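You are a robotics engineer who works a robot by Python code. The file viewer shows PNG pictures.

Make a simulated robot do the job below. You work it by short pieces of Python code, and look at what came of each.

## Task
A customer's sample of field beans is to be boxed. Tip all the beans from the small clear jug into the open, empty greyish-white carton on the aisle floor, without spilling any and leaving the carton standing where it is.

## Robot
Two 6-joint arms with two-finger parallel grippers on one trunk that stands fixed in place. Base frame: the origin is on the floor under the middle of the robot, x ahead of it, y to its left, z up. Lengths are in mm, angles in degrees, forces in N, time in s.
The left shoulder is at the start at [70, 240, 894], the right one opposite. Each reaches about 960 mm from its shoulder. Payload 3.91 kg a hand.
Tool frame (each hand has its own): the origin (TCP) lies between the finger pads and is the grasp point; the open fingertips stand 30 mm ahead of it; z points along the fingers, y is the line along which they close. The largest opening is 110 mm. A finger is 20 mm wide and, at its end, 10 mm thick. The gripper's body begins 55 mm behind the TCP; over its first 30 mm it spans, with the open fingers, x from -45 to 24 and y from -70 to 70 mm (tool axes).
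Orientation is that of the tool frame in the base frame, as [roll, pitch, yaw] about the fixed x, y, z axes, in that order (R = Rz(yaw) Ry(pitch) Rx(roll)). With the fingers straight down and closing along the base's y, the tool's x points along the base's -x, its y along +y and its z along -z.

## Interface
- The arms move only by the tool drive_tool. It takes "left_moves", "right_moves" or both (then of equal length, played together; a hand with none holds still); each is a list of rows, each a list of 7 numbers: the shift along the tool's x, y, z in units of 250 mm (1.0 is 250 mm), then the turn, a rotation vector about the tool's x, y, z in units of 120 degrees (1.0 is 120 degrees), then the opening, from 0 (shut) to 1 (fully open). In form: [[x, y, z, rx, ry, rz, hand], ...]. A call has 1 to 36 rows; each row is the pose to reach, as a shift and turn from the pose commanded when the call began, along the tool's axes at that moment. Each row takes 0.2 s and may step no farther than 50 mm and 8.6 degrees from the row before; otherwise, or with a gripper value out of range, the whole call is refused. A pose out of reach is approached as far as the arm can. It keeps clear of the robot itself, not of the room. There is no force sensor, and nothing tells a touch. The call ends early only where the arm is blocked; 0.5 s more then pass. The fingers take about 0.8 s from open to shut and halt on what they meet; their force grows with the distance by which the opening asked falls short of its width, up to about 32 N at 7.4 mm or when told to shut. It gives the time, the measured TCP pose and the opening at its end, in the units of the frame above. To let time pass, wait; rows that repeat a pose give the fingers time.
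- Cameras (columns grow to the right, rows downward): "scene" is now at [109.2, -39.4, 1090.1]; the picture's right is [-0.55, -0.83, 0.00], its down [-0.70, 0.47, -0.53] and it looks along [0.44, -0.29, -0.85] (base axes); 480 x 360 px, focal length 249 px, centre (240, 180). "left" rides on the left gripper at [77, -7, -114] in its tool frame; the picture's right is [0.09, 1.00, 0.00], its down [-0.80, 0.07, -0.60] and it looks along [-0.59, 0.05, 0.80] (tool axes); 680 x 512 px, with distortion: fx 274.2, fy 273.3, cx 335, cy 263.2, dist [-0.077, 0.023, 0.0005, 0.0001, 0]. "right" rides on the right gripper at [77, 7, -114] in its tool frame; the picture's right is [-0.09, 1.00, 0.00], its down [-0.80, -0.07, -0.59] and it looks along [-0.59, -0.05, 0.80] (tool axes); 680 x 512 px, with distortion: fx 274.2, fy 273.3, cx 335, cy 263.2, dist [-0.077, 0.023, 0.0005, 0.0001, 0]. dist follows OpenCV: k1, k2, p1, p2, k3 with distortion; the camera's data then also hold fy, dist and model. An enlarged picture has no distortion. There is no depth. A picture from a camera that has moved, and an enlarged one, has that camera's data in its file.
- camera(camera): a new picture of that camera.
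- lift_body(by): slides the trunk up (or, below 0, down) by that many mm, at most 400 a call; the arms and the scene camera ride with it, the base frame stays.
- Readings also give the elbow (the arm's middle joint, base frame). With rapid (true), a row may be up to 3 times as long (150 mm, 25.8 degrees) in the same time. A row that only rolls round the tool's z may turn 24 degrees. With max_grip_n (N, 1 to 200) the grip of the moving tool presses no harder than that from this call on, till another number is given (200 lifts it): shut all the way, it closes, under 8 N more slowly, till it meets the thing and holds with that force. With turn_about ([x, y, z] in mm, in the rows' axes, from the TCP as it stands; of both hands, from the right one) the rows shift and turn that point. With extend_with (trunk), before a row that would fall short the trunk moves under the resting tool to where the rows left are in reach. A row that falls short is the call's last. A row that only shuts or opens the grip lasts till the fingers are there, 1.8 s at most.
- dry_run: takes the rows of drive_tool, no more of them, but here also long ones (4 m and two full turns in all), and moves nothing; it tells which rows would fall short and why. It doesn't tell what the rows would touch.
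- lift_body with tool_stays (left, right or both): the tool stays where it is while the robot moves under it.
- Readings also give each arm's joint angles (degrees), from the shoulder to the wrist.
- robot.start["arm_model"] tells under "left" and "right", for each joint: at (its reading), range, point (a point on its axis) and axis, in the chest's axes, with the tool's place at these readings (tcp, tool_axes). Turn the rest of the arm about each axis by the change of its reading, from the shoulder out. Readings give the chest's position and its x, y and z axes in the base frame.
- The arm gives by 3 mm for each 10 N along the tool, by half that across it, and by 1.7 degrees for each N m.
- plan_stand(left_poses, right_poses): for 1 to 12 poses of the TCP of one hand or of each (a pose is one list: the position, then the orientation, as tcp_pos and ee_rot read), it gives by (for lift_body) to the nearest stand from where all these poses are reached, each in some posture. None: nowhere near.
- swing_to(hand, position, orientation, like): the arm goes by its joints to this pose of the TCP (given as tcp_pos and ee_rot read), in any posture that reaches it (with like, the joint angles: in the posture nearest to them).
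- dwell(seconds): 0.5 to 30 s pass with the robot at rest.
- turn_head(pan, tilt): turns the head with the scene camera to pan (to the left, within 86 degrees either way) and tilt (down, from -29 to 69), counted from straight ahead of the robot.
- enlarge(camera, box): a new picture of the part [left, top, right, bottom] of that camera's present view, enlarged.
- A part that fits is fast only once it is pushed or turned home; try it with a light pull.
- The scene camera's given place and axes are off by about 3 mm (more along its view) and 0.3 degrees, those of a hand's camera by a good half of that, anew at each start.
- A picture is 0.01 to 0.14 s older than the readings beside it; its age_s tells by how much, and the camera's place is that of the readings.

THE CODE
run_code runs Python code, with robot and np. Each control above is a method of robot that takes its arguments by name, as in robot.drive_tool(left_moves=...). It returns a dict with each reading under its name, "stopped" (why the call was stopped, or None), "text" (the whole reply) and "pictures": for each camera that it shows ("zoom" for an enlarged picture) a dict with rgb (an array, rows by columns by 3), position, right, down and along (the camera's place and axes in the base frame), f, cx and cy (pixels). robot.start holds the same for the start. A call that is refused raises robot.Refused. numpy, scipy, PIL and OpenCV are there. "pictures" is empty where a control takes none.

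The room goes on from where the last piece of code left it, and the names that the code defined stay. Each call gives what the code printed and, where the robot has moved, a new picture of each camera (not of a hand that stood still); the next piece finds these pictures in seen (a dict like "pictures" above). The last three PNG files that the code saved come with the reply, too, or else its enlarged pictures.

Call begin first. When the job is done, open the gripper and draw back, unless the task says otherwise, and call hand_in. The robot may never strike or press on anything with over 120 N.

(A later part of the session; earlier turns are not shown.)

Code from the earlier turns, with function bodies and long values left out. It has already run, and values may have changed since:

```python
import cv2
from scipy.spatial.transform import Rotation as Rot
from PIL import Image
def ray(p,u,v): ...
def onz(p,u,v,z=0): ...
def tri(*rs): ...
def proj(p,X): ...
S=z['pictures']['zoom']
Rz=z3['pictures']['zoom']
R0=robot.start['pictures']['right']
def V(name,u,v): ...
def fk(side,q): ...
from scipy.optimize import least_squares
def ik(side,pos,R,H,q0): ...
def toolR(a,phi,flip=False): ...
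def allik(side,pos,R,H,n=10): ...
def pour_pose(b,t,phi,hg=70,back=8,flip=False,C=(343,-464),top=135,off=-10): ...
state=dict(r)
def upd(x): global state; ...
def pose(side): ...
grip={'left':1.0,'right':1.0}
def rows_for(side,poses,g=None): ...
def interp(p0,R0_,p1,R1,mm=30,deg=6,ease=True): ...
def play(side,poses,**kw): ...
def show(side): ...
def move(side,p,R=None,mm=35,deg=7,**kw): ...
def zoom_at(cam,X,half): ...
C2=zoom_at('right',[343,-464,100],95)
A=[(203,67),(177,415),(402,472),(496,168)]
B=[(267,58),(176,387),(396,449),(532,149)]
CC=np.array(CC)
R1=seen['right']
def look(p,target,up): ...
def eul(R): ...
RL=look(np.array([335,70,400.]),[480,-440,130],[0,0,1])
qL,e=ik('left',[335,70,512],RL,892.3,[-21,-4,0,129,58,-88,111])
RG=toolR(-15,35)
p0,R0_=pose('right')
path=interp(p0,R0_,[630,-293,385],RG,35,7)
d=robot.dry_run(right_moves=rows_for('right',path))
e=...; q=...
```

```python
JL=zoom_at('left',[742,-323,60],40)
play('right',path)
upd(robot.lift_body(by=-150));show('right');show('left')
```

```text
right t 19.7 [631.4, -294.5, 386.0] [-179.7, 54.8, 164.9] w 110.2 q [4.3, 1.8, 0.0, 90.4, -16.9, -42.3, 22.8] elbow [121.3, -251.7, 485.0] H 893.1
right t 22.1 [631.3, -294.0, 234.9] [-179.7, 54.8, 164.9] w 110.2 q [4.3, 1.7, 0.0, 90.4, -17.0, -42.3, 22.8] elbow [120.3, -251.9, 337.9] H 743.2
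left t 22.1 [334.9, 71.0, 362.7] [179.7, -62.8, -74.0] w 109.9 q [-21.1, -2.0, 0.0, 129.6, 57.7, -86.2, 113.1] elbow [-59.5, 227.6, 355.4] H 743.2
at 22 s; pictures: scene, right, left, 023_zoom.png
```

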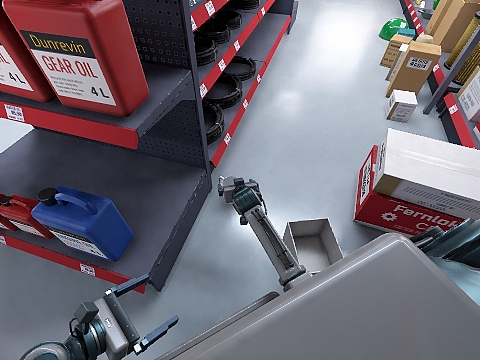

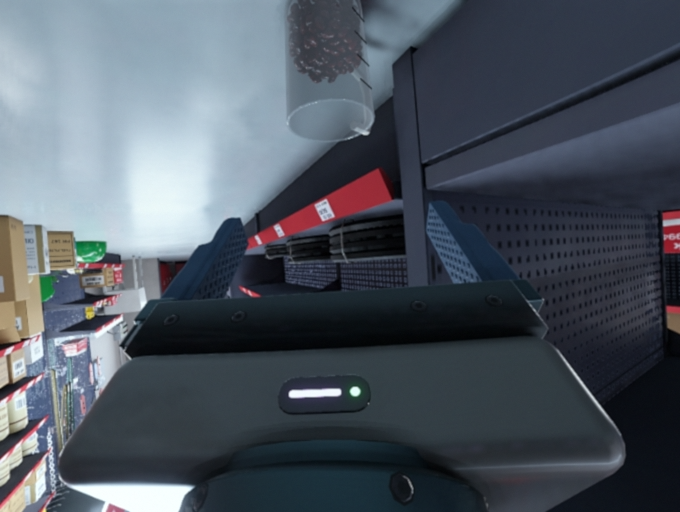

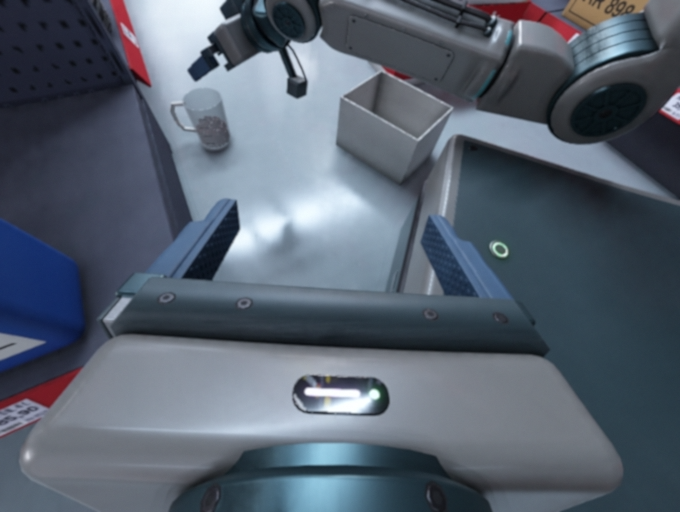

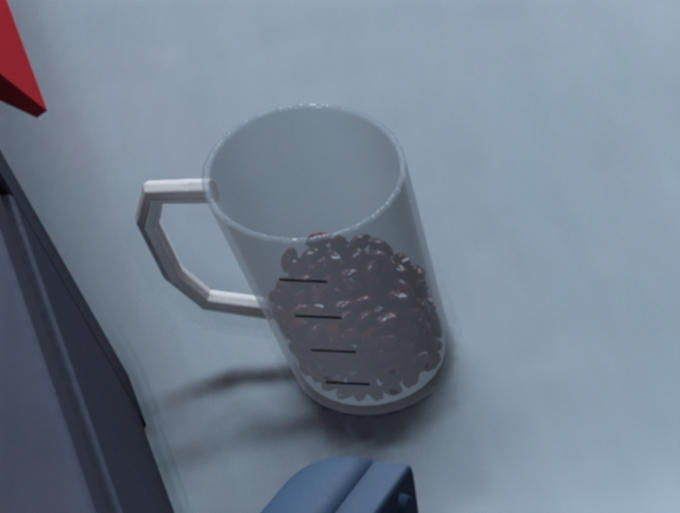

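```python
upd(robot.lift_body(by=-80));show('right');show('left')
JR=robot.enlarge(camera='right',box=[205,0,465,196])['pictures']['zoom']
JL2=zoom_at('left',[742,-323,65],50)
```

```text
right t 23.1 [630.7, -293.8, 215.8] [-179.7, 54.8, 164.9] w 110.2 q [4.2, 1.8, 0.0, 90.1, -17.1, -42.0, 23.0] elbow [121.0, -254.1, 321.4] H 725.8
left t 23.1 [335.1, 70.3, 342.7] [179.7, -62.8, -73.9] w 109.9 q [-21.3, -1.9, 0.0, 129.3, 57.9, -85.8, 112.7] elbow [-61.0, 225.8, 339.4] H 725.8
at 23 s; pictures: scene, right, left, 028_zoom.png, 030_zoom.png
```

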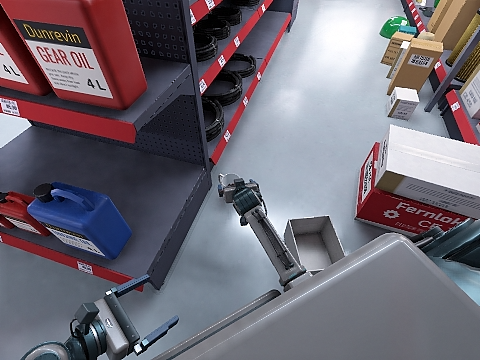

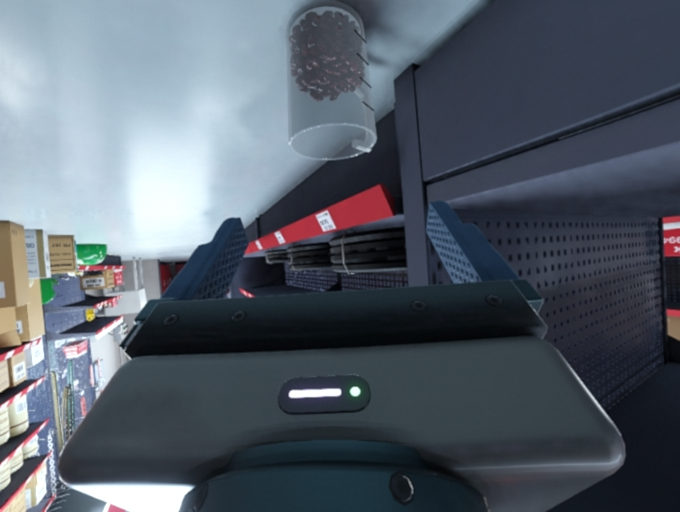

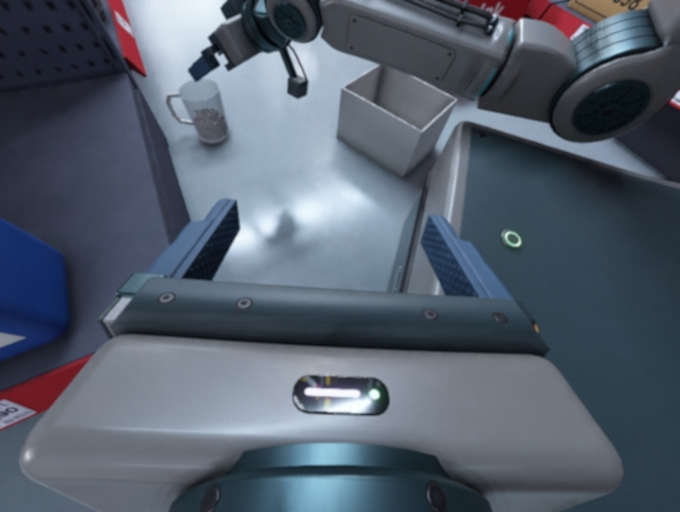

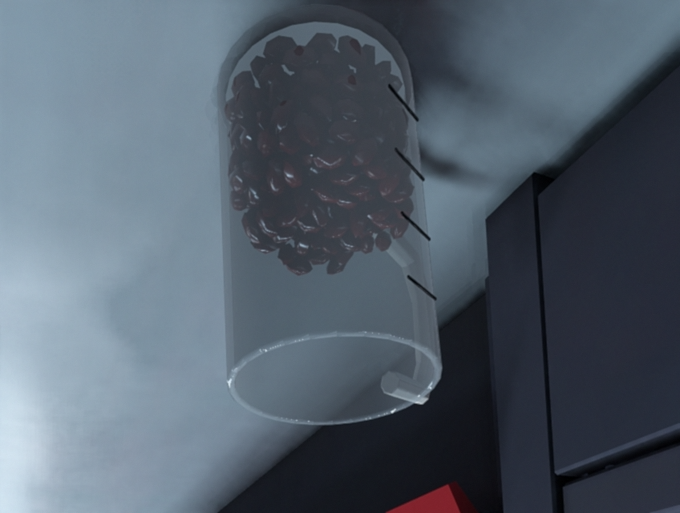

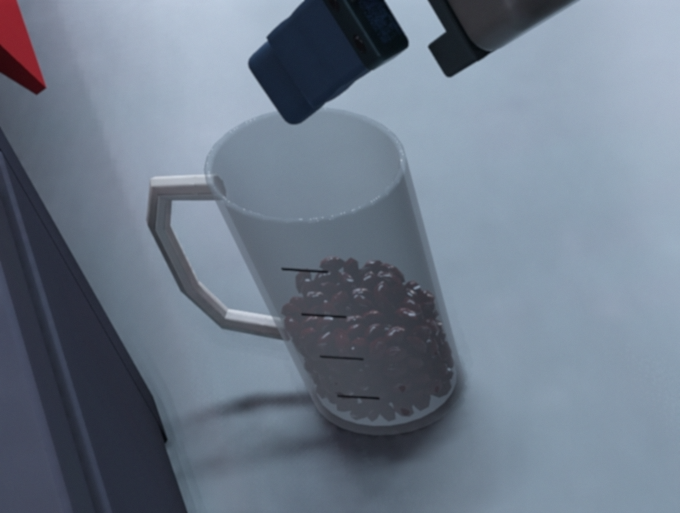

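```python
print(state['text'])
obs=[(JR,[(227,380),(442,369),(335,332),(335,424),(262,347),(262,414),(410,341),(395,413)]),
     (JL2,[(205,168),(407,163),(300,221),(340,110),(250,213),(380,203)]),
     (JL,[(203,175),(407,170),(310,103),(295,241),(240,231),(380,214),(240,123)]),
     (S,[(187,161),(311,161),(249,111),(249,211)])]
def res(x):
    out=[]
    for p,pts in obs:
        th=np.linspace(0,2*np.pi,1440)
        c=proj(p,np.stack([x[0]+x[3]*np.cos(th),x[1]+x[3]*np.sin(th),x[2]+0*th],1))
        sc=np.linalg.norm(np.array(x[:3])-p['position'])/p['f']
        for u in pts: out.append(np.linalg.norm(c-u,axis=1).min()*sc)
    return np.array(out)
s=least_squares(res,[742,-323,112,42],diff_step=1e-3);print(s.x,s.fun)
print('handle',tri(ray(JL2,152,180),ray(JR,422,404),ray(JL,146,183)))
print('base near pt',onz(JR,318,22,0),onz(JL2,385,436,0))
```

```text
t: 23.1
left_tcp_pos: [335.1, 70.3, 342.7]
left_ee_rot: [179.7, -62.8, -73.9]
left_grip_width: 109.9
left_joint angles: [-21.3, -1.9, 0.0, 129.3, 57.9, -85.8, 112.7]
left_elbow: [-61.0, 225.8, 339.4]
right_tcp_pos: [630.7, -293.8, 215.8]
right_ee_rot: [-179.7, 54.8, 164.9]
right_grip_width: 110.2
right_joint angles: [4.2, 1.8, 0.0, 90.1, -17.1, -42.0, 23.0]
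right_elbow: [121.0, -254.1, 321.4]
right hand out of reach, approached as far as the arm can: row 1 (row 1: the arm would meet the robot's body; short by 60.0 mm and 0.0 degrees)
trunk travel left (down, up): [-219.0, 721.0]
chest position: [1.9, -0.2, 725.8]
chest axes: [[1.0, 0.0, -0.0014], [0.0, 1.0, 0.0002], [0.0014, -0.0002, 1.0]]
head pan, tilt: [-27.9, 49.9]
[ 748.1 -326.3  109.6   41.6] [1.5 2.  1.4 1.  0.2 0.4 2.3 0.9 0.3 0.2 0.2 1.6 0.2 2.1 2.1 1.5 0.5 0.1
 1.8 1.  0.7 1.2 0.9 2.7 1.5]
handle (array([ 818.4, -305.4,   95.6]), [np.float64(1.2413266395711549), np.float64(1.7949980403303083), np.float64(0.7121634193119359)])
base near pt [ 720.3 -316.6    0. ] [ 730.  -290.2    0. ]
at 23 s; pictures: none, as the robot has not moved
```

```python
J=np.array([747,-326.])
def gpose(a,phi=35,hg=72,back=11,ret=0):
    R=toolR(a,phi);d=np.array([np.cos(np.radians(a)),np.sin(np.radians(a))])
    return np.r_[J-back*d,hg]-ret*R[:,2],R
for a in (-15,-10,0):
    p0,R0_=pose('right')
    pre=gpose(a,ret=90);g=gpose(a)
    path=interp(p0,R0_,*pre)+interp(*pre,*g)
    print(a,robot.dry_run(right_moves=rows_for('right',path))['text'])
    for H in (726,680):
        print(H,ik('right',*pre,H,state['right_joint angles']),ik('right',*g,H,state['right_joint angles']))
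```

```text
-15 right hand would fall short: row 3, 4, 5, 6, 7, 8 (row 3: the arm would meet the robot's body; short by 15.0 mm and 0.0 degrees; another posture of the arm reaches the last pose; with extend_with the robot looks for a place from which the rows are in reach)
726 (array([ 10.8,   2.3,   0. ,  66.8, -24.6, -26.1,  32.7]), np.float64(7.984229756508773e-09)) (array([ 28.6,   3.3,   0. ,  31.3, -56.2, -11.1,  65.9]), np.float64(5.955582912264761e-11))
680 (array([  9.4,   2.6,   0. ,  76.1, -19.2, -33.3,  26.8]), np.float64(5.029117038138361e-13)) (array([ 23.3,   3.6,   0. ,  48.2, -27.6, -20. ,  36.8]), np.float64(3.0358976193206684e-09))
-10 every row is in reach
726 (array([ 10.2,   4.4,   0. ,  67.4, -12.4, -24. ,  20.2]), np.float64(1.7192995565333863e-09)) (array([ 28. ,   4.5,   0. ,  32.2, -35.3,  -7.2,  42.9]), np.float64(2.0152152355752792e-11))
680 (array([  8.8,   4.9,   0. ,  76.6,  -9.1, -31.6,  17.1]), np.float64(2.6263068182639196e-13)) (array([ 22.8,   4.9,   0. ,  48.7, -13.2, -17.7,  21. ]), np.float64(4.871825270548903e-10))
0 every row is in reach
726 (array([ 10. ,   8.6,   0. ,  66.9,  16.2, -22.5,  -8.8]), np.float64(5.249476893572568e-13)) (array([ 28.2,   6.7,   0. ,  31.5,  53. ,  -7.5, -49.7]), np.float64(1.6759764126557804e-13))
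680 (array([  8.5,   9.5,   0. ,  76.2,  13.2, -30. ,  -4.5]), np.float64(2.4428480445945913e-11)) (array([ 22.8,   7.4,   0. ,  48.2,  21.8, -17.1, -16.9]), np.float64(3.4946656911242897e-13))
at 23 s; pictures: scene
```

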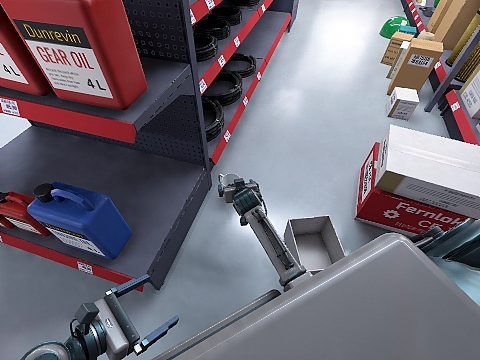

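```python
move('right',*gpose(-10,ret=90),mm=25)
x=upd(robot.lift_body(by=-45,tool_stays='right'));print([l for l in x['text'].split('\n') if 'reach' in l or 'short' in l]);show('right');show('left')
JR2=robot.enlarge(camera='right',box=[160,30,500,286])['pictures']['zoom']
JL3=zoom_at('left',[735,-323,65],50)
```

```text
right t 25.3 [664.0, -312.8, 123.6] [179.8, 55.0, 170.2] w 110.2 q [10.2, 4.6, 0.0, 67.7, -11.4, -23.9, 19.3] elbow [162.1, -275.8, 327.8] H 725.8
["left hand out of reach, approached as far as the arm can: row 1 (row 1: the arm would meet the robot's body; short by 28.0 mm and 0.0 degrees)"]
right t 26.2 [665.7, -311.6, 122.4] [179.8, 55.0, 170.2] w 110.2 q [9.7, 4.9, 0.0, 71.1, -9.9, -26.8, 18.0] elbow [159.9, -274.9, 309.7] H 708.7
left t 26.2 [335.3, 70.7, 327.0] [179.7, -62.8, -73.9] w 109.9 q [-21.4, -1.9, 0.0, 129.4, 57.8, -85.9, 112.7] elbow [-59.9, 226.3, 320.3] H 708.7
at 26 s; pictures: scene, right, left, 038_zoom.png, 040_zoom.png
```

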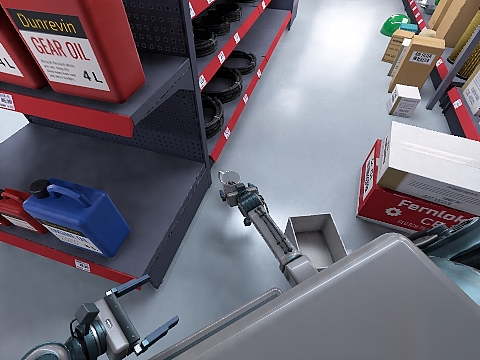

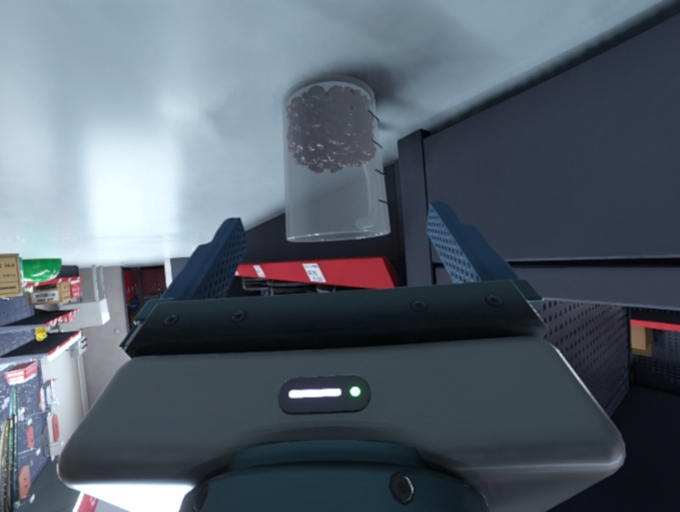

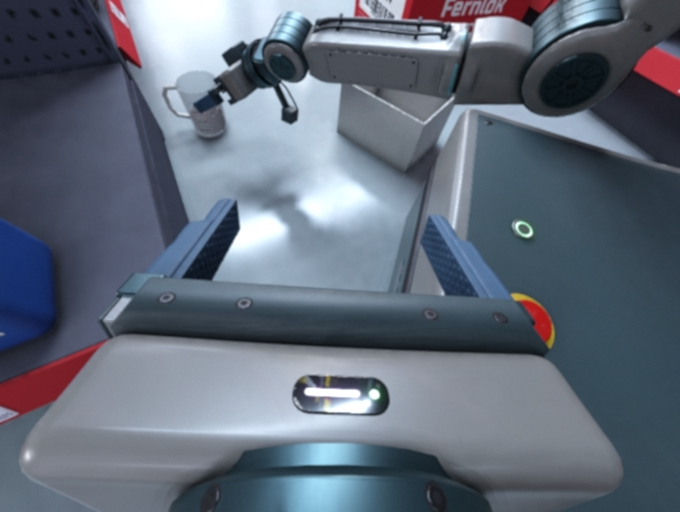

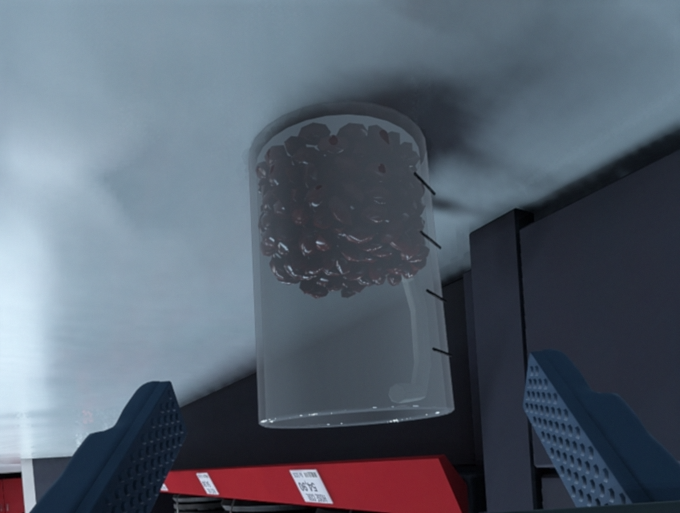

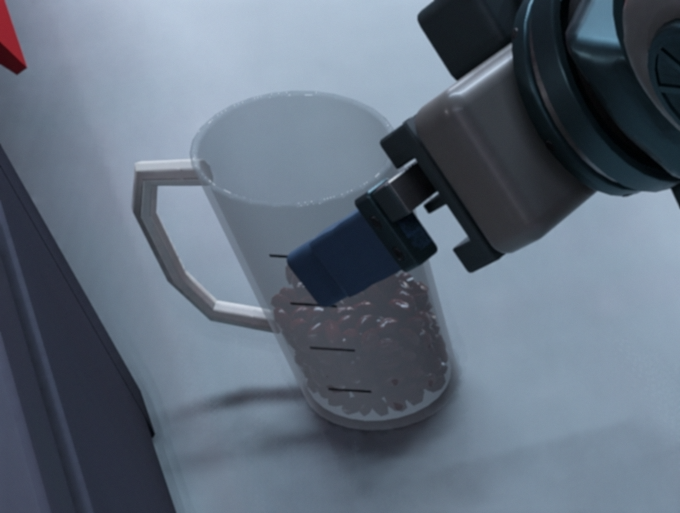

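```python
def circ(x,y,z,r,n=720):
    th=np.linspace(0,2*np.pi,n);return np.stack([x+r*np.cos(th),y+r*np.sin(th),z+0*th],1)
rimobs=[(JR,[(227,380),(442,369),(335,332),(335,424),(262,347),(262,414),(410,341),(395,413)]),
        (JR2,[(258,423),(454,410),(350,425),(350,411)]),
        (JL3,[(190,152),(290,91),(290,206),(230,197),(360,192),(350,100)])]
botobs=[(JR2,[(249,158),(340,101),(425,135),(280,118)]),(JL3,[(380,431),(320,415),(440,410)])]
def res(x):
    out=[]
    for obs_,zz,rr in ((rimobs,x[2],x[3]),(botobs,0,x[4])):
      for p,pts in obs_:
        c=proj(p,circ(x[0],x[1],zz,rr,1440))
        sc=np.linalg.norm(np.array(x[:3])-p['position'])/p['f']
        for u in pts: out.append(np.linalg.norm(c-u,axis=1).min()*sc)
    return np.array(out)
s=least_squares(res,[746,-325,110,42,40],diff_step=1e-3);print(s.x,s.fun)
ims=[]
for p in (JR2,JL3,JR,S):
    im=np.ascontiguousarray(p['rgb']).copy()
    for zz,rr in ((s.x[2],s.x[3]),(0,s.x[4])):
        for u,v in proj(p,circ(s.x[0],s.x[1],zz,rr,40)): cv2.circle(im,(int(u),int(v)),1,(0,255,0),-1)
    ims.append(cv2.resize(im,(680,512)))
Image.fromarray(np.vstack([np.hstack(ims[:2]),np.hstack(ims[2:])])).save('fit.png')
```

```text
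[ 747.  -326.9  110.2   41.3   36.5] [0.9 0.7 0.9 0.8 0.2 0.  1.5 1.  0.3 0.3 0.2 0.4 0.6 0.2 0.2 0.1 2.1 0.6
 0.3 2.5 0.3 2.5 1.5 0.6 2.1]
at 26 s; pictures: fit.png
```

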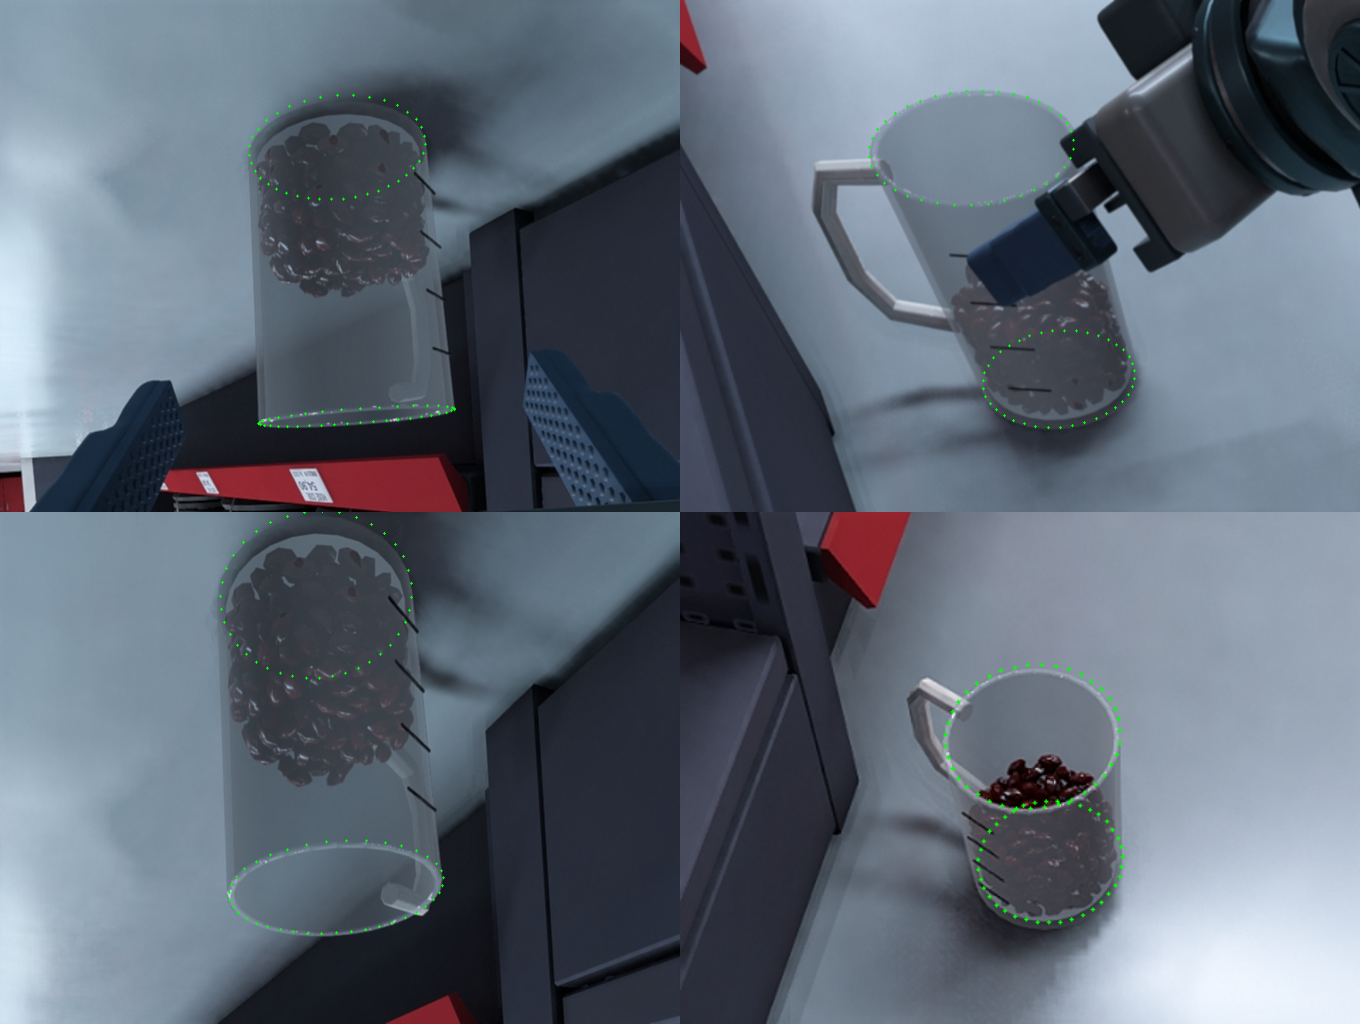

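```python
J=np.array([747,-326.9])
g=gpose(-10,hg=68,back=12)
p0,R0_=pose('right');path=interp(p0,R0_,*g,mm=14)
print(robot.dry_run(right_moves=rows_for('right',path))['text'], ik('right',*g,708.7,state['right_joint angles']))
play('right',path)
print(g[0])
JL4=zoom_at('left',[735,-323,65],50)
JS=zoom_at('scene',[735,-323,80],30)
```

```text
every row is in reach (array([ 25.9,   4.6,   0. ,  38.2, -22.7, -10.6,  30.4]), np.float64(3.509734039244235e-13))
right t 28.8 [733.5, -325.8, 69.0] [179.8, 55.1, 169.6] w 110.2 q [25.0, 4.8, 0.0, 40.7, -20.5, -11.8, 28.5] elbow [261.1, -274.1, 343.9] H 707.2
[ 735.2 -324.8   68. ]
at 29 s; pictures: scene, right, 045_zoom.png, 047_zoom.png
```

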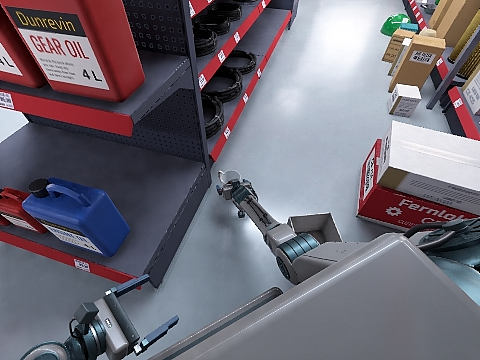

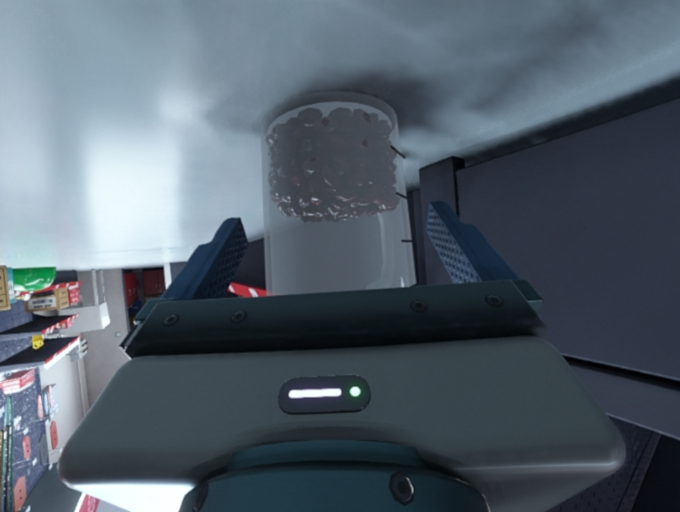

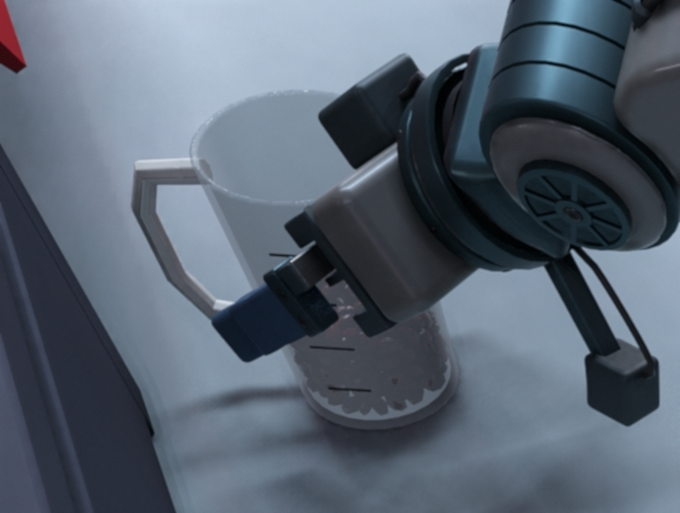

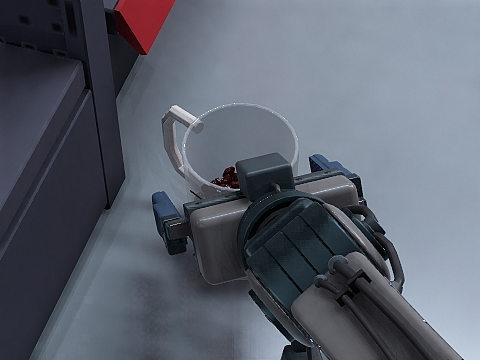

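```python
gs=[0.92,0.84,0.78,0.75,0.72,0.69,0.66,0.62,0.6,0.6]
upd(robot.drive_tool(right_moves=[[0,0,0,0,0,0,g_] for g_ in gs]));show('right')
upd(robot.drive_tool(right_moves=[[0,0,0,0,0,0,0]]*2));show('right')
grip['right']=0.0
PG,RGm=pose('right')
JL5=zoom_at('left',[735,-323,65],50)
```

```text
right t 32.3 [733.5, -325.4, 68.9] [179.9, 55.2, 169.8] w 80.3 q [25.0, 4.8, 0.0, 40.6, -20.9, -11.7, 28.7] elbow [260.8, -275.3, 344.3] H 707.2
right t 32.9 [733.5, -325.4, 68.9] [179.9, 55.2, 169.8] w 80.3 q [25.0, 4.8, 0.0, 40.6, -21.0, -11.7, 28.8] elbow [260.8, -275.3, 344.3] H 707.2
at 33 s; pictures: scene, right, 052_zoom.png
```

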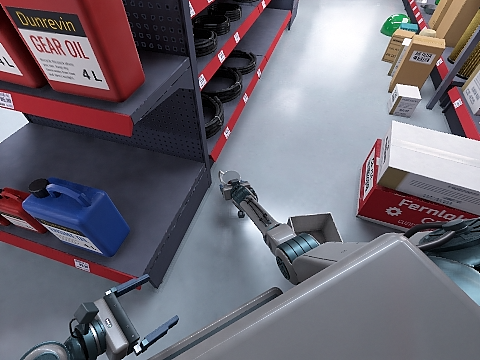

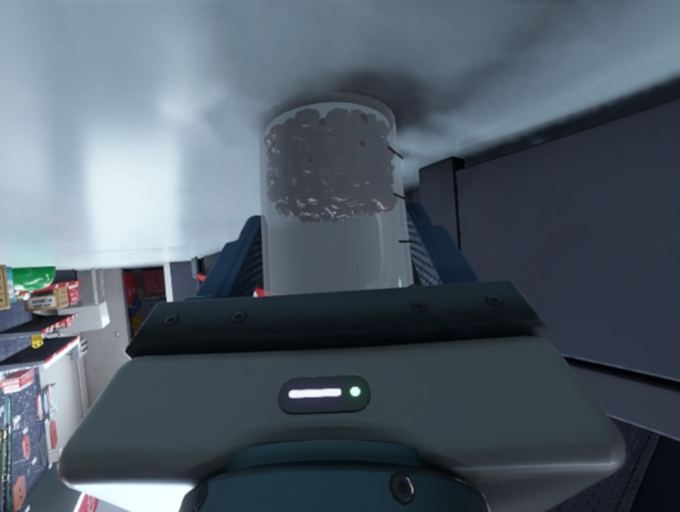

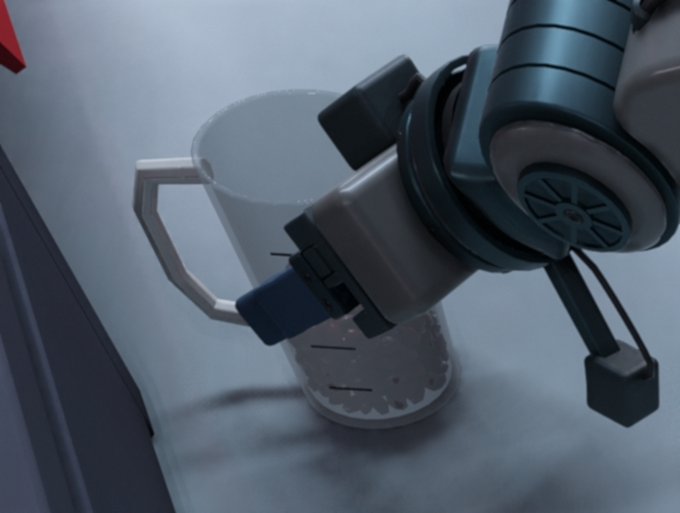

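```python
ref=seen['right']
J0=np.array([747,-327.6,0.])
move('right',PG+[-12,0,70],RGm,mm=12)
cur=robot.camera(camera='right')['pictures']['right']
Image.fromarray(np.hstack([ref['rgb'][60:310,200:480],cur['rgb'][60:310,200:480]])).resize((1120,500),Image.LANCZOS).save('cmp.png')
```

```text
right t 35.2 [721.6, -325.3, 137.9] [179.9, 55.0, 169.7] w 80.3 q [18.1, 5.7, 0.0, 62.8, -8.3, -26.9, 16.7] elbow [215.4, -281.9, 329.7] H 707.1
at 35 s; pictures: scene, right, cmp.png
```

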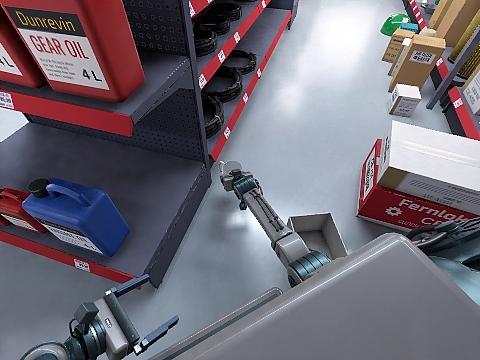

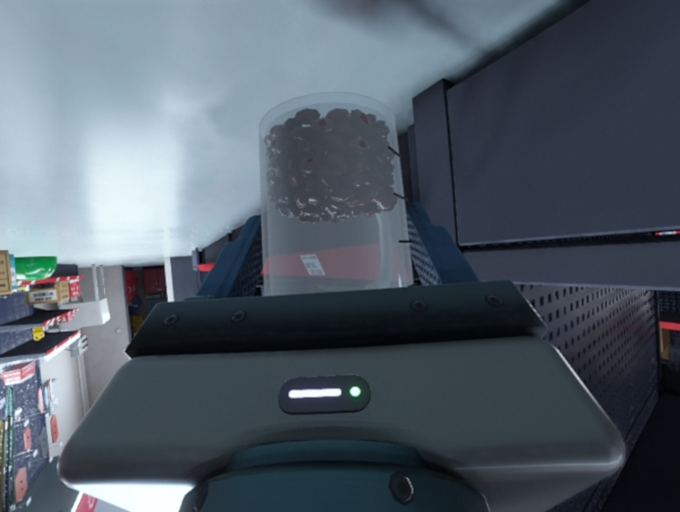

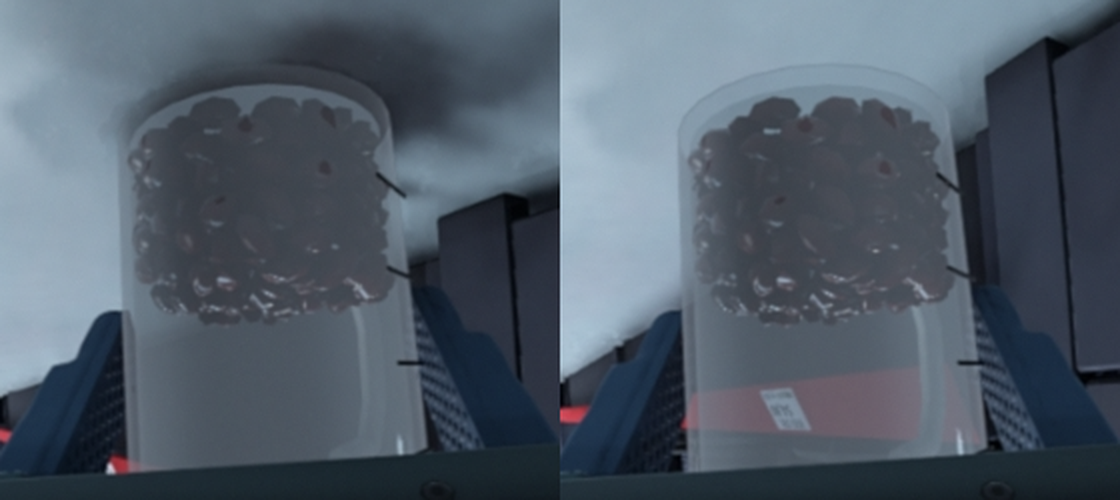

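```python
HJ,RT,RB=110.2,41.3,38
def to_tool(X): return (np.atleast_2d(X)-PG)@RGm
jug=[circ(J0[0],J0[1],z_,RB+(RT-RB)*z_/HJ,40) for z_ in np.linspace(0,HJ,14)]
ha=np.radians(17);hd=np.array([np.cos(ha),np.sin(ha),0]);hn=np.array([-hd[1],hd[0],0])
hp=np.array([(41,101),(79,101),(80,78),(72,48),(58,24),(38,20)])
for i in range(len(hp)-1):
    for u in np.linspace(0,1,6):
        r_,z_=hp[i]*(1-u)+hp[i+1]*u
        for s_ in (-6,6): jug.append((J0+r_*hd+s_*hn+[0,0,z_])[None])
jugT=to_tool(np.vstack(jug))
def box(x,y,z,n=6):
    return np.array(np.meshgrid(np.linspace(*x,n),np.linspace(*y,2*n),np.linspace(*z,n))).reshape(3,-1).T
handT=np.vstack([box((-14,14),(-60,60),(-55,30)),box((-45,24),(-72,72),(-100,-55)),box((-70,55),(-55,55),(-240,-100)),box((55,105),(-18,32),(-140,-90))])
Cc=np.array([343.9,-463.9]);TOP=125
wall=np.vstack([np.c_[CC[i-1,:2]+np.outer(np.linspace(0,1,50),CC[i,:2]-CC[i-1,:2]),np.full(50,z_)] for i in range(4) for z_ in (TOP,TOP-10,TOP-25,TOP-45)])
SQ=np.array([(552,-944),(384,-730),(81,-965)])
stack=np.vstack([np.c_[SQ[i]+np.outer(np.linspace(0,1,40),SQ[i+1]-SQ[i]),np.full(40,z_)] for i in range(2) for z_ in np.linspace(0,325,20)])
from scipy.spatial import cKDTree
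Tw,Ts=cKDTree(wall),cKDTree(stack)
LA=-25.
lipT=to_tool(J0+[RT*np.cos(np.radians(LA)),RT*np.sin(np.radians(LA)),HJ])[0]
def pp(t,b=80,off=None,zl=None):
    R=(Rot.from_euler('z',b,degrees=True)*Rot.from_euler('y',t,degrees=True)*Rot.from_euler('z',-LA,degrees=True)).as_matrix()@RGm
    if zl is None: zl=np.interp(t,[0,30,45,60,75,90,105,120,150],[270,245,218,192,170,156,146,140,140])
    if off is None: off=np.interp(t,[0,30,60,150],[15,5,-15,-15])
    d=np.array([np.cos(np.radians(b)),np.sin(np.radians(b))])
    return np.r_[Cc+off*d,zl]-R@lipT,R
def clear(p,R):
    a=jugT@R.T+p;h=handT@R.T+p
    return 'jug-carton %.0f hand-carton %.0f hand-stack %.0f'%(Tw.query(a)[0].min(),Tw.query(h)[0].min(),Ts.query(h)[0].min())
H=805
for b in (70,80):
    q=np.array([-22,52,0,88,69,-66,-88.])
    for t in (30,45,60,70,80,90,100,110,120,130,140):
        p,R=pp(t,b);q,e=ik('right',p,R,H,q)
        print(b,t,p,clear(p,R),q,round(e,1))
```

```text
70 30 [ 325.9 -524.2  236.5] jug-carton 36 hand-carton 77 hand-stack 68 [-17.4  50.6   0.   82.4  79.7 -76.6 -95.9] 0.0
70 45 [ 322.5 -533.5  227.3] jug-carton 18 hand-carton 61 hand-stack 77 [-16.1  47.8   0.   86.6  61.2 -81.  -85.2] 0.0
70 60 [ 320.7 -538.5  218.5] jug-carton 20 hand-carton 51 hand-stack 97 [-13.4  42.2   0.   88.8  41.2 -89.2 -78.7] 0.0
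70 70 [ 322.6 -533.2  214.4] jug-carton 16 hand-carton 47 hand-stack 115 [-11.   36.7   0.   89.5  26.5 -95.6 -76.7] 0.0
70 80 [ 325.1 -526.4  211.8] jug-carton 14 hand-carton 44 hand-stack 137 [  -8.6   30.8    0.    88.9   11.3 -101.1  -76.6] 0.0
70 90 [ 328.1 -518.1  210.5] jug-carton 15 hand-carton 43 hand-stack 163 [  -6.3   25.     0.    87.1   -4.1 -104.9  -77.5] 0.0
70 100 [ 331.6 -508.6  210.1] jug-carton 18 hand-carton 45 hand-stack 172 [  -4.    19.5    0.    83.9  -19.1 -107.2  -78.2] 0.0
70 110 [ 335.4 -498.2  209.3] jug-carton 21 hand-carton 49 hand-stack 178 [  -1.8   14.8    0.    79.1  -33.2 -108.3  -77.7] 0.0
70 120 [ 339.3 -487.3  207.8] jug-carton 25 hand-carton 50 hand-stack 187 [   0.7   10.9    0.    72.7  -45.7 -109.1  -75.7] 0.0
70 130 [ 343.4 -476.1  208.3] jug-carton 31 hand-carton 34 hand-stack 196 [   3.4    7.9    0.    65.2  -56.6 -110.7  -72.4] 0.0
70 140 [ 347.4 -465.   206.6] jug-carton 36 hand-carton 20 hand-stack 207 [   6.7    5.8    0.    55.7  -65.5 -112.9  -67.4] 0.0
80 30 [ 336.6 -526.4  236.5] jug-carton 34 hand-carton 78 hand-stack 51 [ -12.3   48.1    0.    79.7   74.6  -84.2 -104.6] 0.0
80 45 [ 334.9 -536.2  227.3] jug-carton 18 hand-carton 64 hand-stack 66 [-12.4  45.8   0.   84.7  57.2 -85.4 -95.4] 0.0
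80 60 [ 334.  -541.4  218.5] jug-carton 20 hand-carton 52 hand-stack 90 [-11.3  40.8   0.   87.9  37.4 -90.1 -89. ] 0.0
80 70 [ 335.  -535.9  214.4] jug-carton 16 hand-carton 49 hand-stack 112 [-10.1  35.6   0.   89.4  22.6 -94.5 -86.6] 0.0
80 80 [ 336.2 -528.7  211.8] jug-carton 14 hand-carton 48 hand-stack 137 [ -8.7  29.9   0.   89.7   7.3 -98.1 -85.8] 0.0
80 90 [ 337.8 -520.   210.5] jug-carton 14 hand-carton 48 hand-stack 167 [  -7.3   24.2    0.    88.6   -8.2 -100.5  -85.8] 0.0
80 100 [ 339.5 -510.1  210.1] jug-carton 15 hand-carton 51 hand-stack 177 [  -6.    18.7    0.    86.2  -23.4 -101.5  -85.4] 0.0
80 110 [ 341.4 -499.2  209.3] jug-carton 18 hand-carton 55 hand-stack 184 [  -4.5   13.8    0.    82.2  -37.7 -101.6  -83.9] 0.0
80 120 [ 343.5 -487.7  207.8] jug-carton 20 hand-carton 53 hand-stack 193 [  -2.7    9.8    0.    76.5  -50.7 -101.9  -80.6] 0.0
80 130 [ 345.5 -476.   208.3] jug-carton 25 hand-carton 39 hand-stack 203 [  -0.6    6.7    0.    69.9  -62.1 -103.2  -76.3] 0.0
80 140 [ 347.6 -464.4  206.6] jug-carton 30 hand-carton 29 hand-stack 215 [   2.1    4.6    0.    61.3  -71.9 -105.6  -70.6] 0.0
at 35 s; pictures: none, as the robot has not moved
```

```python
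x=upd(robot.lift_body(by=100));show('right')
def RJ(b,t): return (Rot.from_euler('z',b,degrees=True)*Rot.from_euler('y',t,degrees=True)*Rot.from_euler('z',-LA,degrees=True)).as_matrix()@RGm
p0,R0_=pose('right')
pe,Re=pp(30,80);pe=pe+[0,0,25]
mid=np.array([560,-400,310.])
N=36;path=[]
for i in range(1,N+1):
    u=i/N;u=3*u*u-2*u**3
    p=(1-u)**2*p0+2*u*(1-u)*mid+u*u*pe
    v=np.clip((u-0.45)/0.55,0,1)
    path.append((p,RJ(LA+(80-LA)*u,30*v*v*(2-v))))
q=np.array(state['right_joint angles']);H=state['chest position'][2]
for p,R in path[2::3]:
    q,e=ik('right',p,R,H,q);print(p,clear(p,R),q,round(e,1))
print(robot.dry_run(right_moves=rows_for('right',path))['text'])
```

```text
right t 36.9 [723.3, -327.0, 237.1] [179.9, 55.0, 169.7] w 80.3 q [18.2, 5.7, 0.0, 62.4, -8.5, -26.5, 16.9] elbow [215.6, -282.1, 426.6] H 805.4
[ 716.9 -329.9  239.9] jug-carton 247 hand-carton 167 hand-stack 390 [ 17.2   6.6   0.   63.7  -3.  -26.3  11.4] 0.0
[ 698.8 -338.1  247.2] jug-carton 230 hand-carton 149 hand-stack 357 [ 14.1   9.4   0.   68.5  11.2 -27.8  -2.3] 0.0
[ 670.8 -351.1  256.9] jug-carton 203 hand-carton 129 hand-stack 307 [ 10.1  14.    0.   74.   30.2 -30.9 -19.9] 0.0
[ 634.6 -368.4  266.7] jug-carton 170 hand-carton 116 hand-stack 249 [  5.8  20.2   0.   78.2  50.9 -35.6 -38.2] 0.0
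[ 591.9 -389.5  274.8] jug-carton 134 hand-carton 115 hand-stack 189 [  1.8  27.3   0.   80.2  70.9 -41.9 -56. ] 0.0
[ 545.  -413.4  279.6] jug-carton 101 hand-carton 121 hand-stack 135 [ -1.5  34.2   0.   79.8  86.9 -50.7 -71.8] 0.0
[ 496.2 -438.9  280.8] jug-carton 88 hand-carton 128 hand-stack 107 [ -3.7  39.9   0.   79.   92.2 -62.2 -80.6] 0.0
[ 448.4 -464.5  278.5] jug-carton 75 hand-carton 122 hand-stack 100 [ -5.4  44.1   0.   79.   90.3 -72.7 -86.2] 0.0
[ 405.  -488.2  273.7] jug-carton 70 hand-carton 112 hand-stack 74 [ -7.7  47.1   0.   80.3  85.6 -79.7 -91.5] 0.0
[ 369.4 -508.   268. ] jug-carton 73 hand-carton 104 hand-stack 60 [-10.6  49.4   0.   81.9  81.3 -83.  -96.5] 0.0
[ 345.4 -521.5  263.3] jug-carton 63 hand-carton 101 hand-stack 54 [ -13.2   50.9    0.    83.1   78.7  -83.8 -100.4] 0.0
[ 336.6 -526.4  261.5] jug-carton 57 hand-carton 101 hand-stack 52 [ -14.2   51.4    0.    83.5   77.8  -83.8 -101.9] 0.0
every row is in reach
at 37 s; pictures: scene, right, left
```

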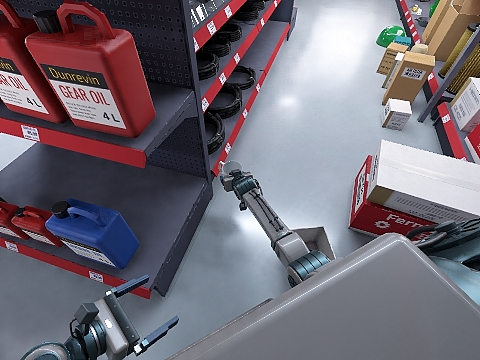

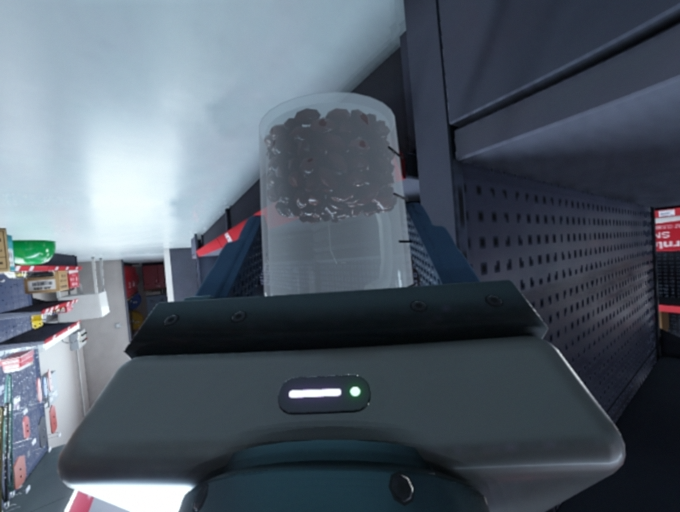

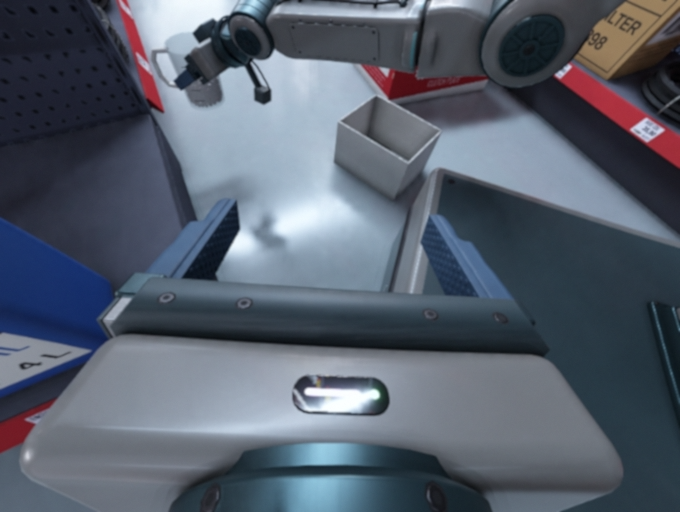

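```python
play('right',path)
def overlay(p,name=None):
    P,R=pose('right');im=np.ascontiguousarray(p['rgb']).copy()
    for X,c in ((to_tool(circ(J0[0],J0[1],HJ,RT,40))@R.T+P,(0,255,0)),(CC,(255,0,0)),((lipT@R.T+P)[None],(255,255,0))):
        for u,v in proj(p,X): cv2.circle(im,(int(u),int(v)),2 if c!=(0,255,0) else 1,c,-1)
    if name: Image.fromarray(im).save(name)
    return im
upd(robot.turn_head(pan=-55,tilt=45))
overlay(zoom_at('left',[344,-480,170],85),'l.png');
```

```text
right t 44.5 [336.9, -526.4, 262.6] [171.7, 25.8, -90.9] w 80.3 q [-14.4, 51.9, 0.0, 84.1, 78.1, -83.7, -101.3] elbow [27.6, -565.9, 555.9] H 806.6
at 46 s; pictures: scene, right, l.png
```

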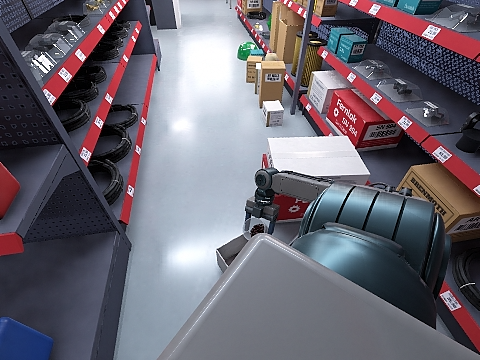

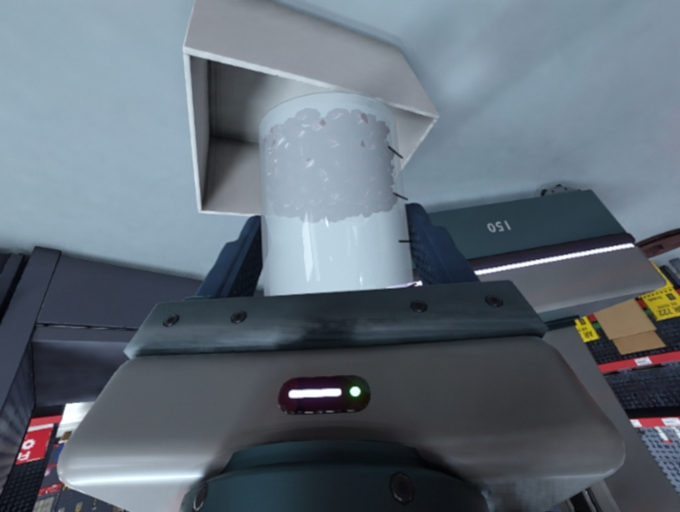

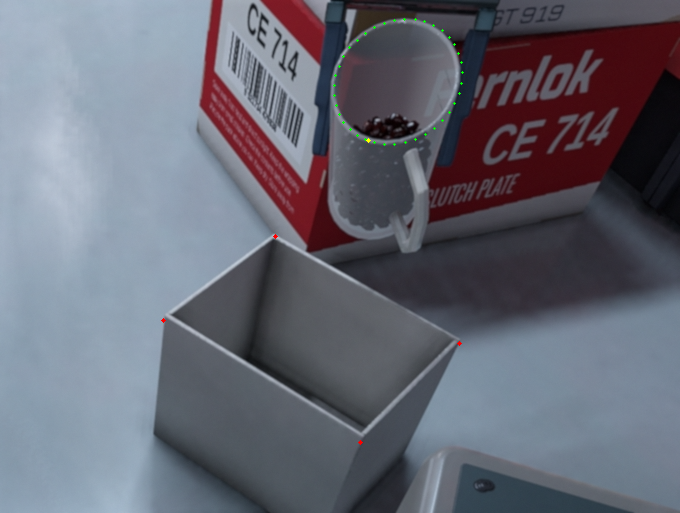

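```python
print(proj(seen['right'],CC))
def PP(t):
    p,R=pp(t,80);return p+[0,0,5],R
full=[PP(t) for t in np.arange(33,141,3)]
print(robot.dry_run(right_moves=rows_for('right',full))['text'])
p0,R0_=pose('right')
path=interp(p0,R0_,*PP(34),mm=10)+[PP(t) for t in np.arange(36,60.1,2)]
play('right',path)
overlay(zoom_at('left',[344,-480,150],70),'l.png');
```

```text
[[439.6 110.8]
 [181.5  40.6]
 [195.8 206.3]
 [363.8 220.9]]
every row is in reach
right t 49.7 [333.4, -540.9, 224.1] [167.3, -4.0, -91.5] w 80.3 q [-12.0, 41.8, 0.0, 89.3, 38.2, -90.1, -88.2] elbow [27.7, -513.3, 502.7] H 806.6
at 50 s; pictures: scene, right, l.png
```

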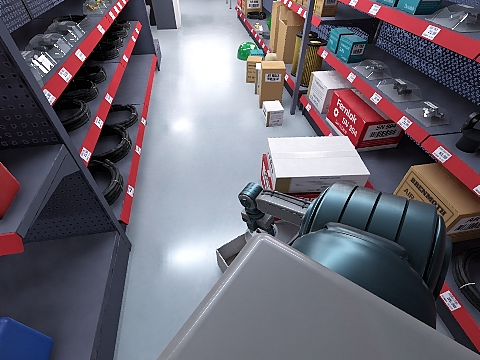

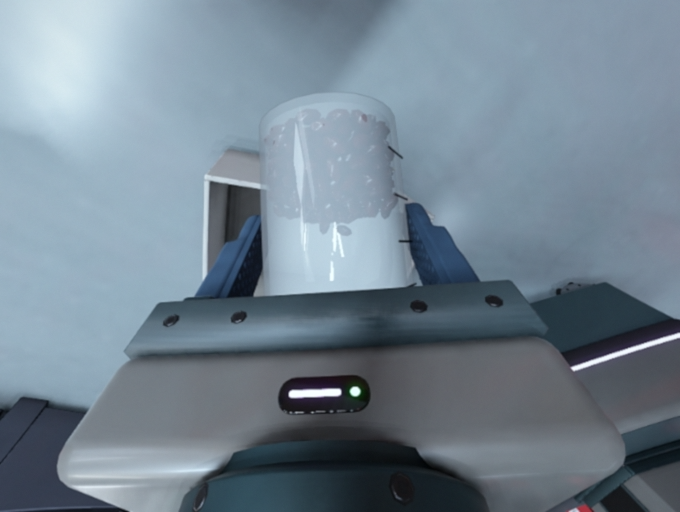

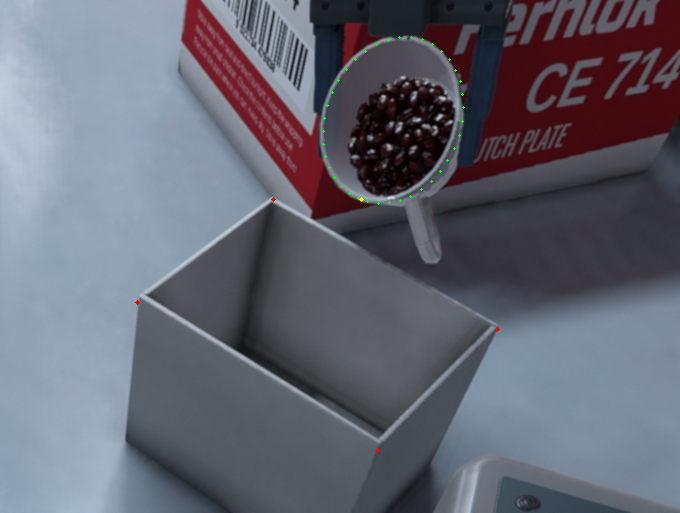

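```python
play('right',[PP(t) for t in np.arange(61,84.1,1)])
overlay(zoom_at('left',[344,-480,150],70),'l.png');
```

```text
right t 55.3 [336.3, -525.1, 217.3] [163.2, -27.6, -90.4] w 80.3 q [-8.4, 28.1, 0.0, 90.6, 1.4, -100.1, -85.6] elbow [36.6, -436.1, 443.3] H 806.6
at 55 s; pictures: scene, right, l.png
```

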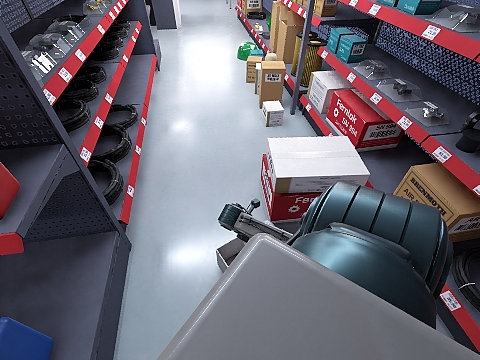

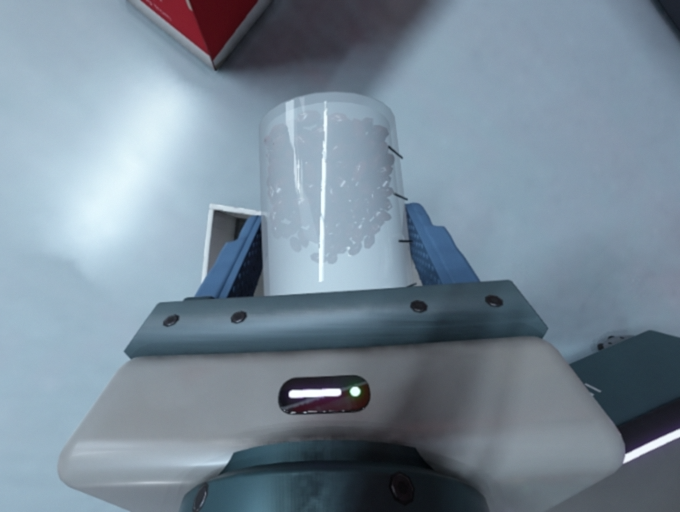

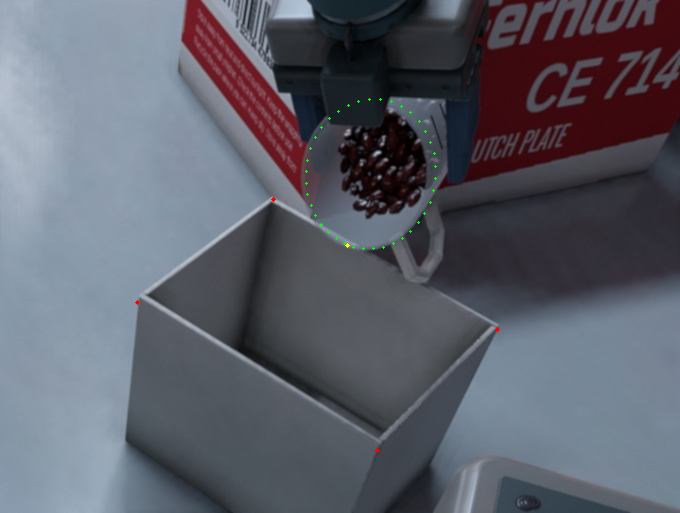

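```python
play('right',[PP(t) for t in np.linspace(84.6,104,32)])
overlay(zoom_at('left',[344,-480,130],80),'l.png');
```

```text
right t 62.2 [340.1, -506.8, 213.4] [158.5, -47.0, -87.6] w 80.3 q [-5.5, 17.0, 0.0, 85.5, -28.9, -102.0, -85.2] elbow [52.1, -360.2, 414.7] H 806.5
at 63 s; pictures: scene, right, l.png
```

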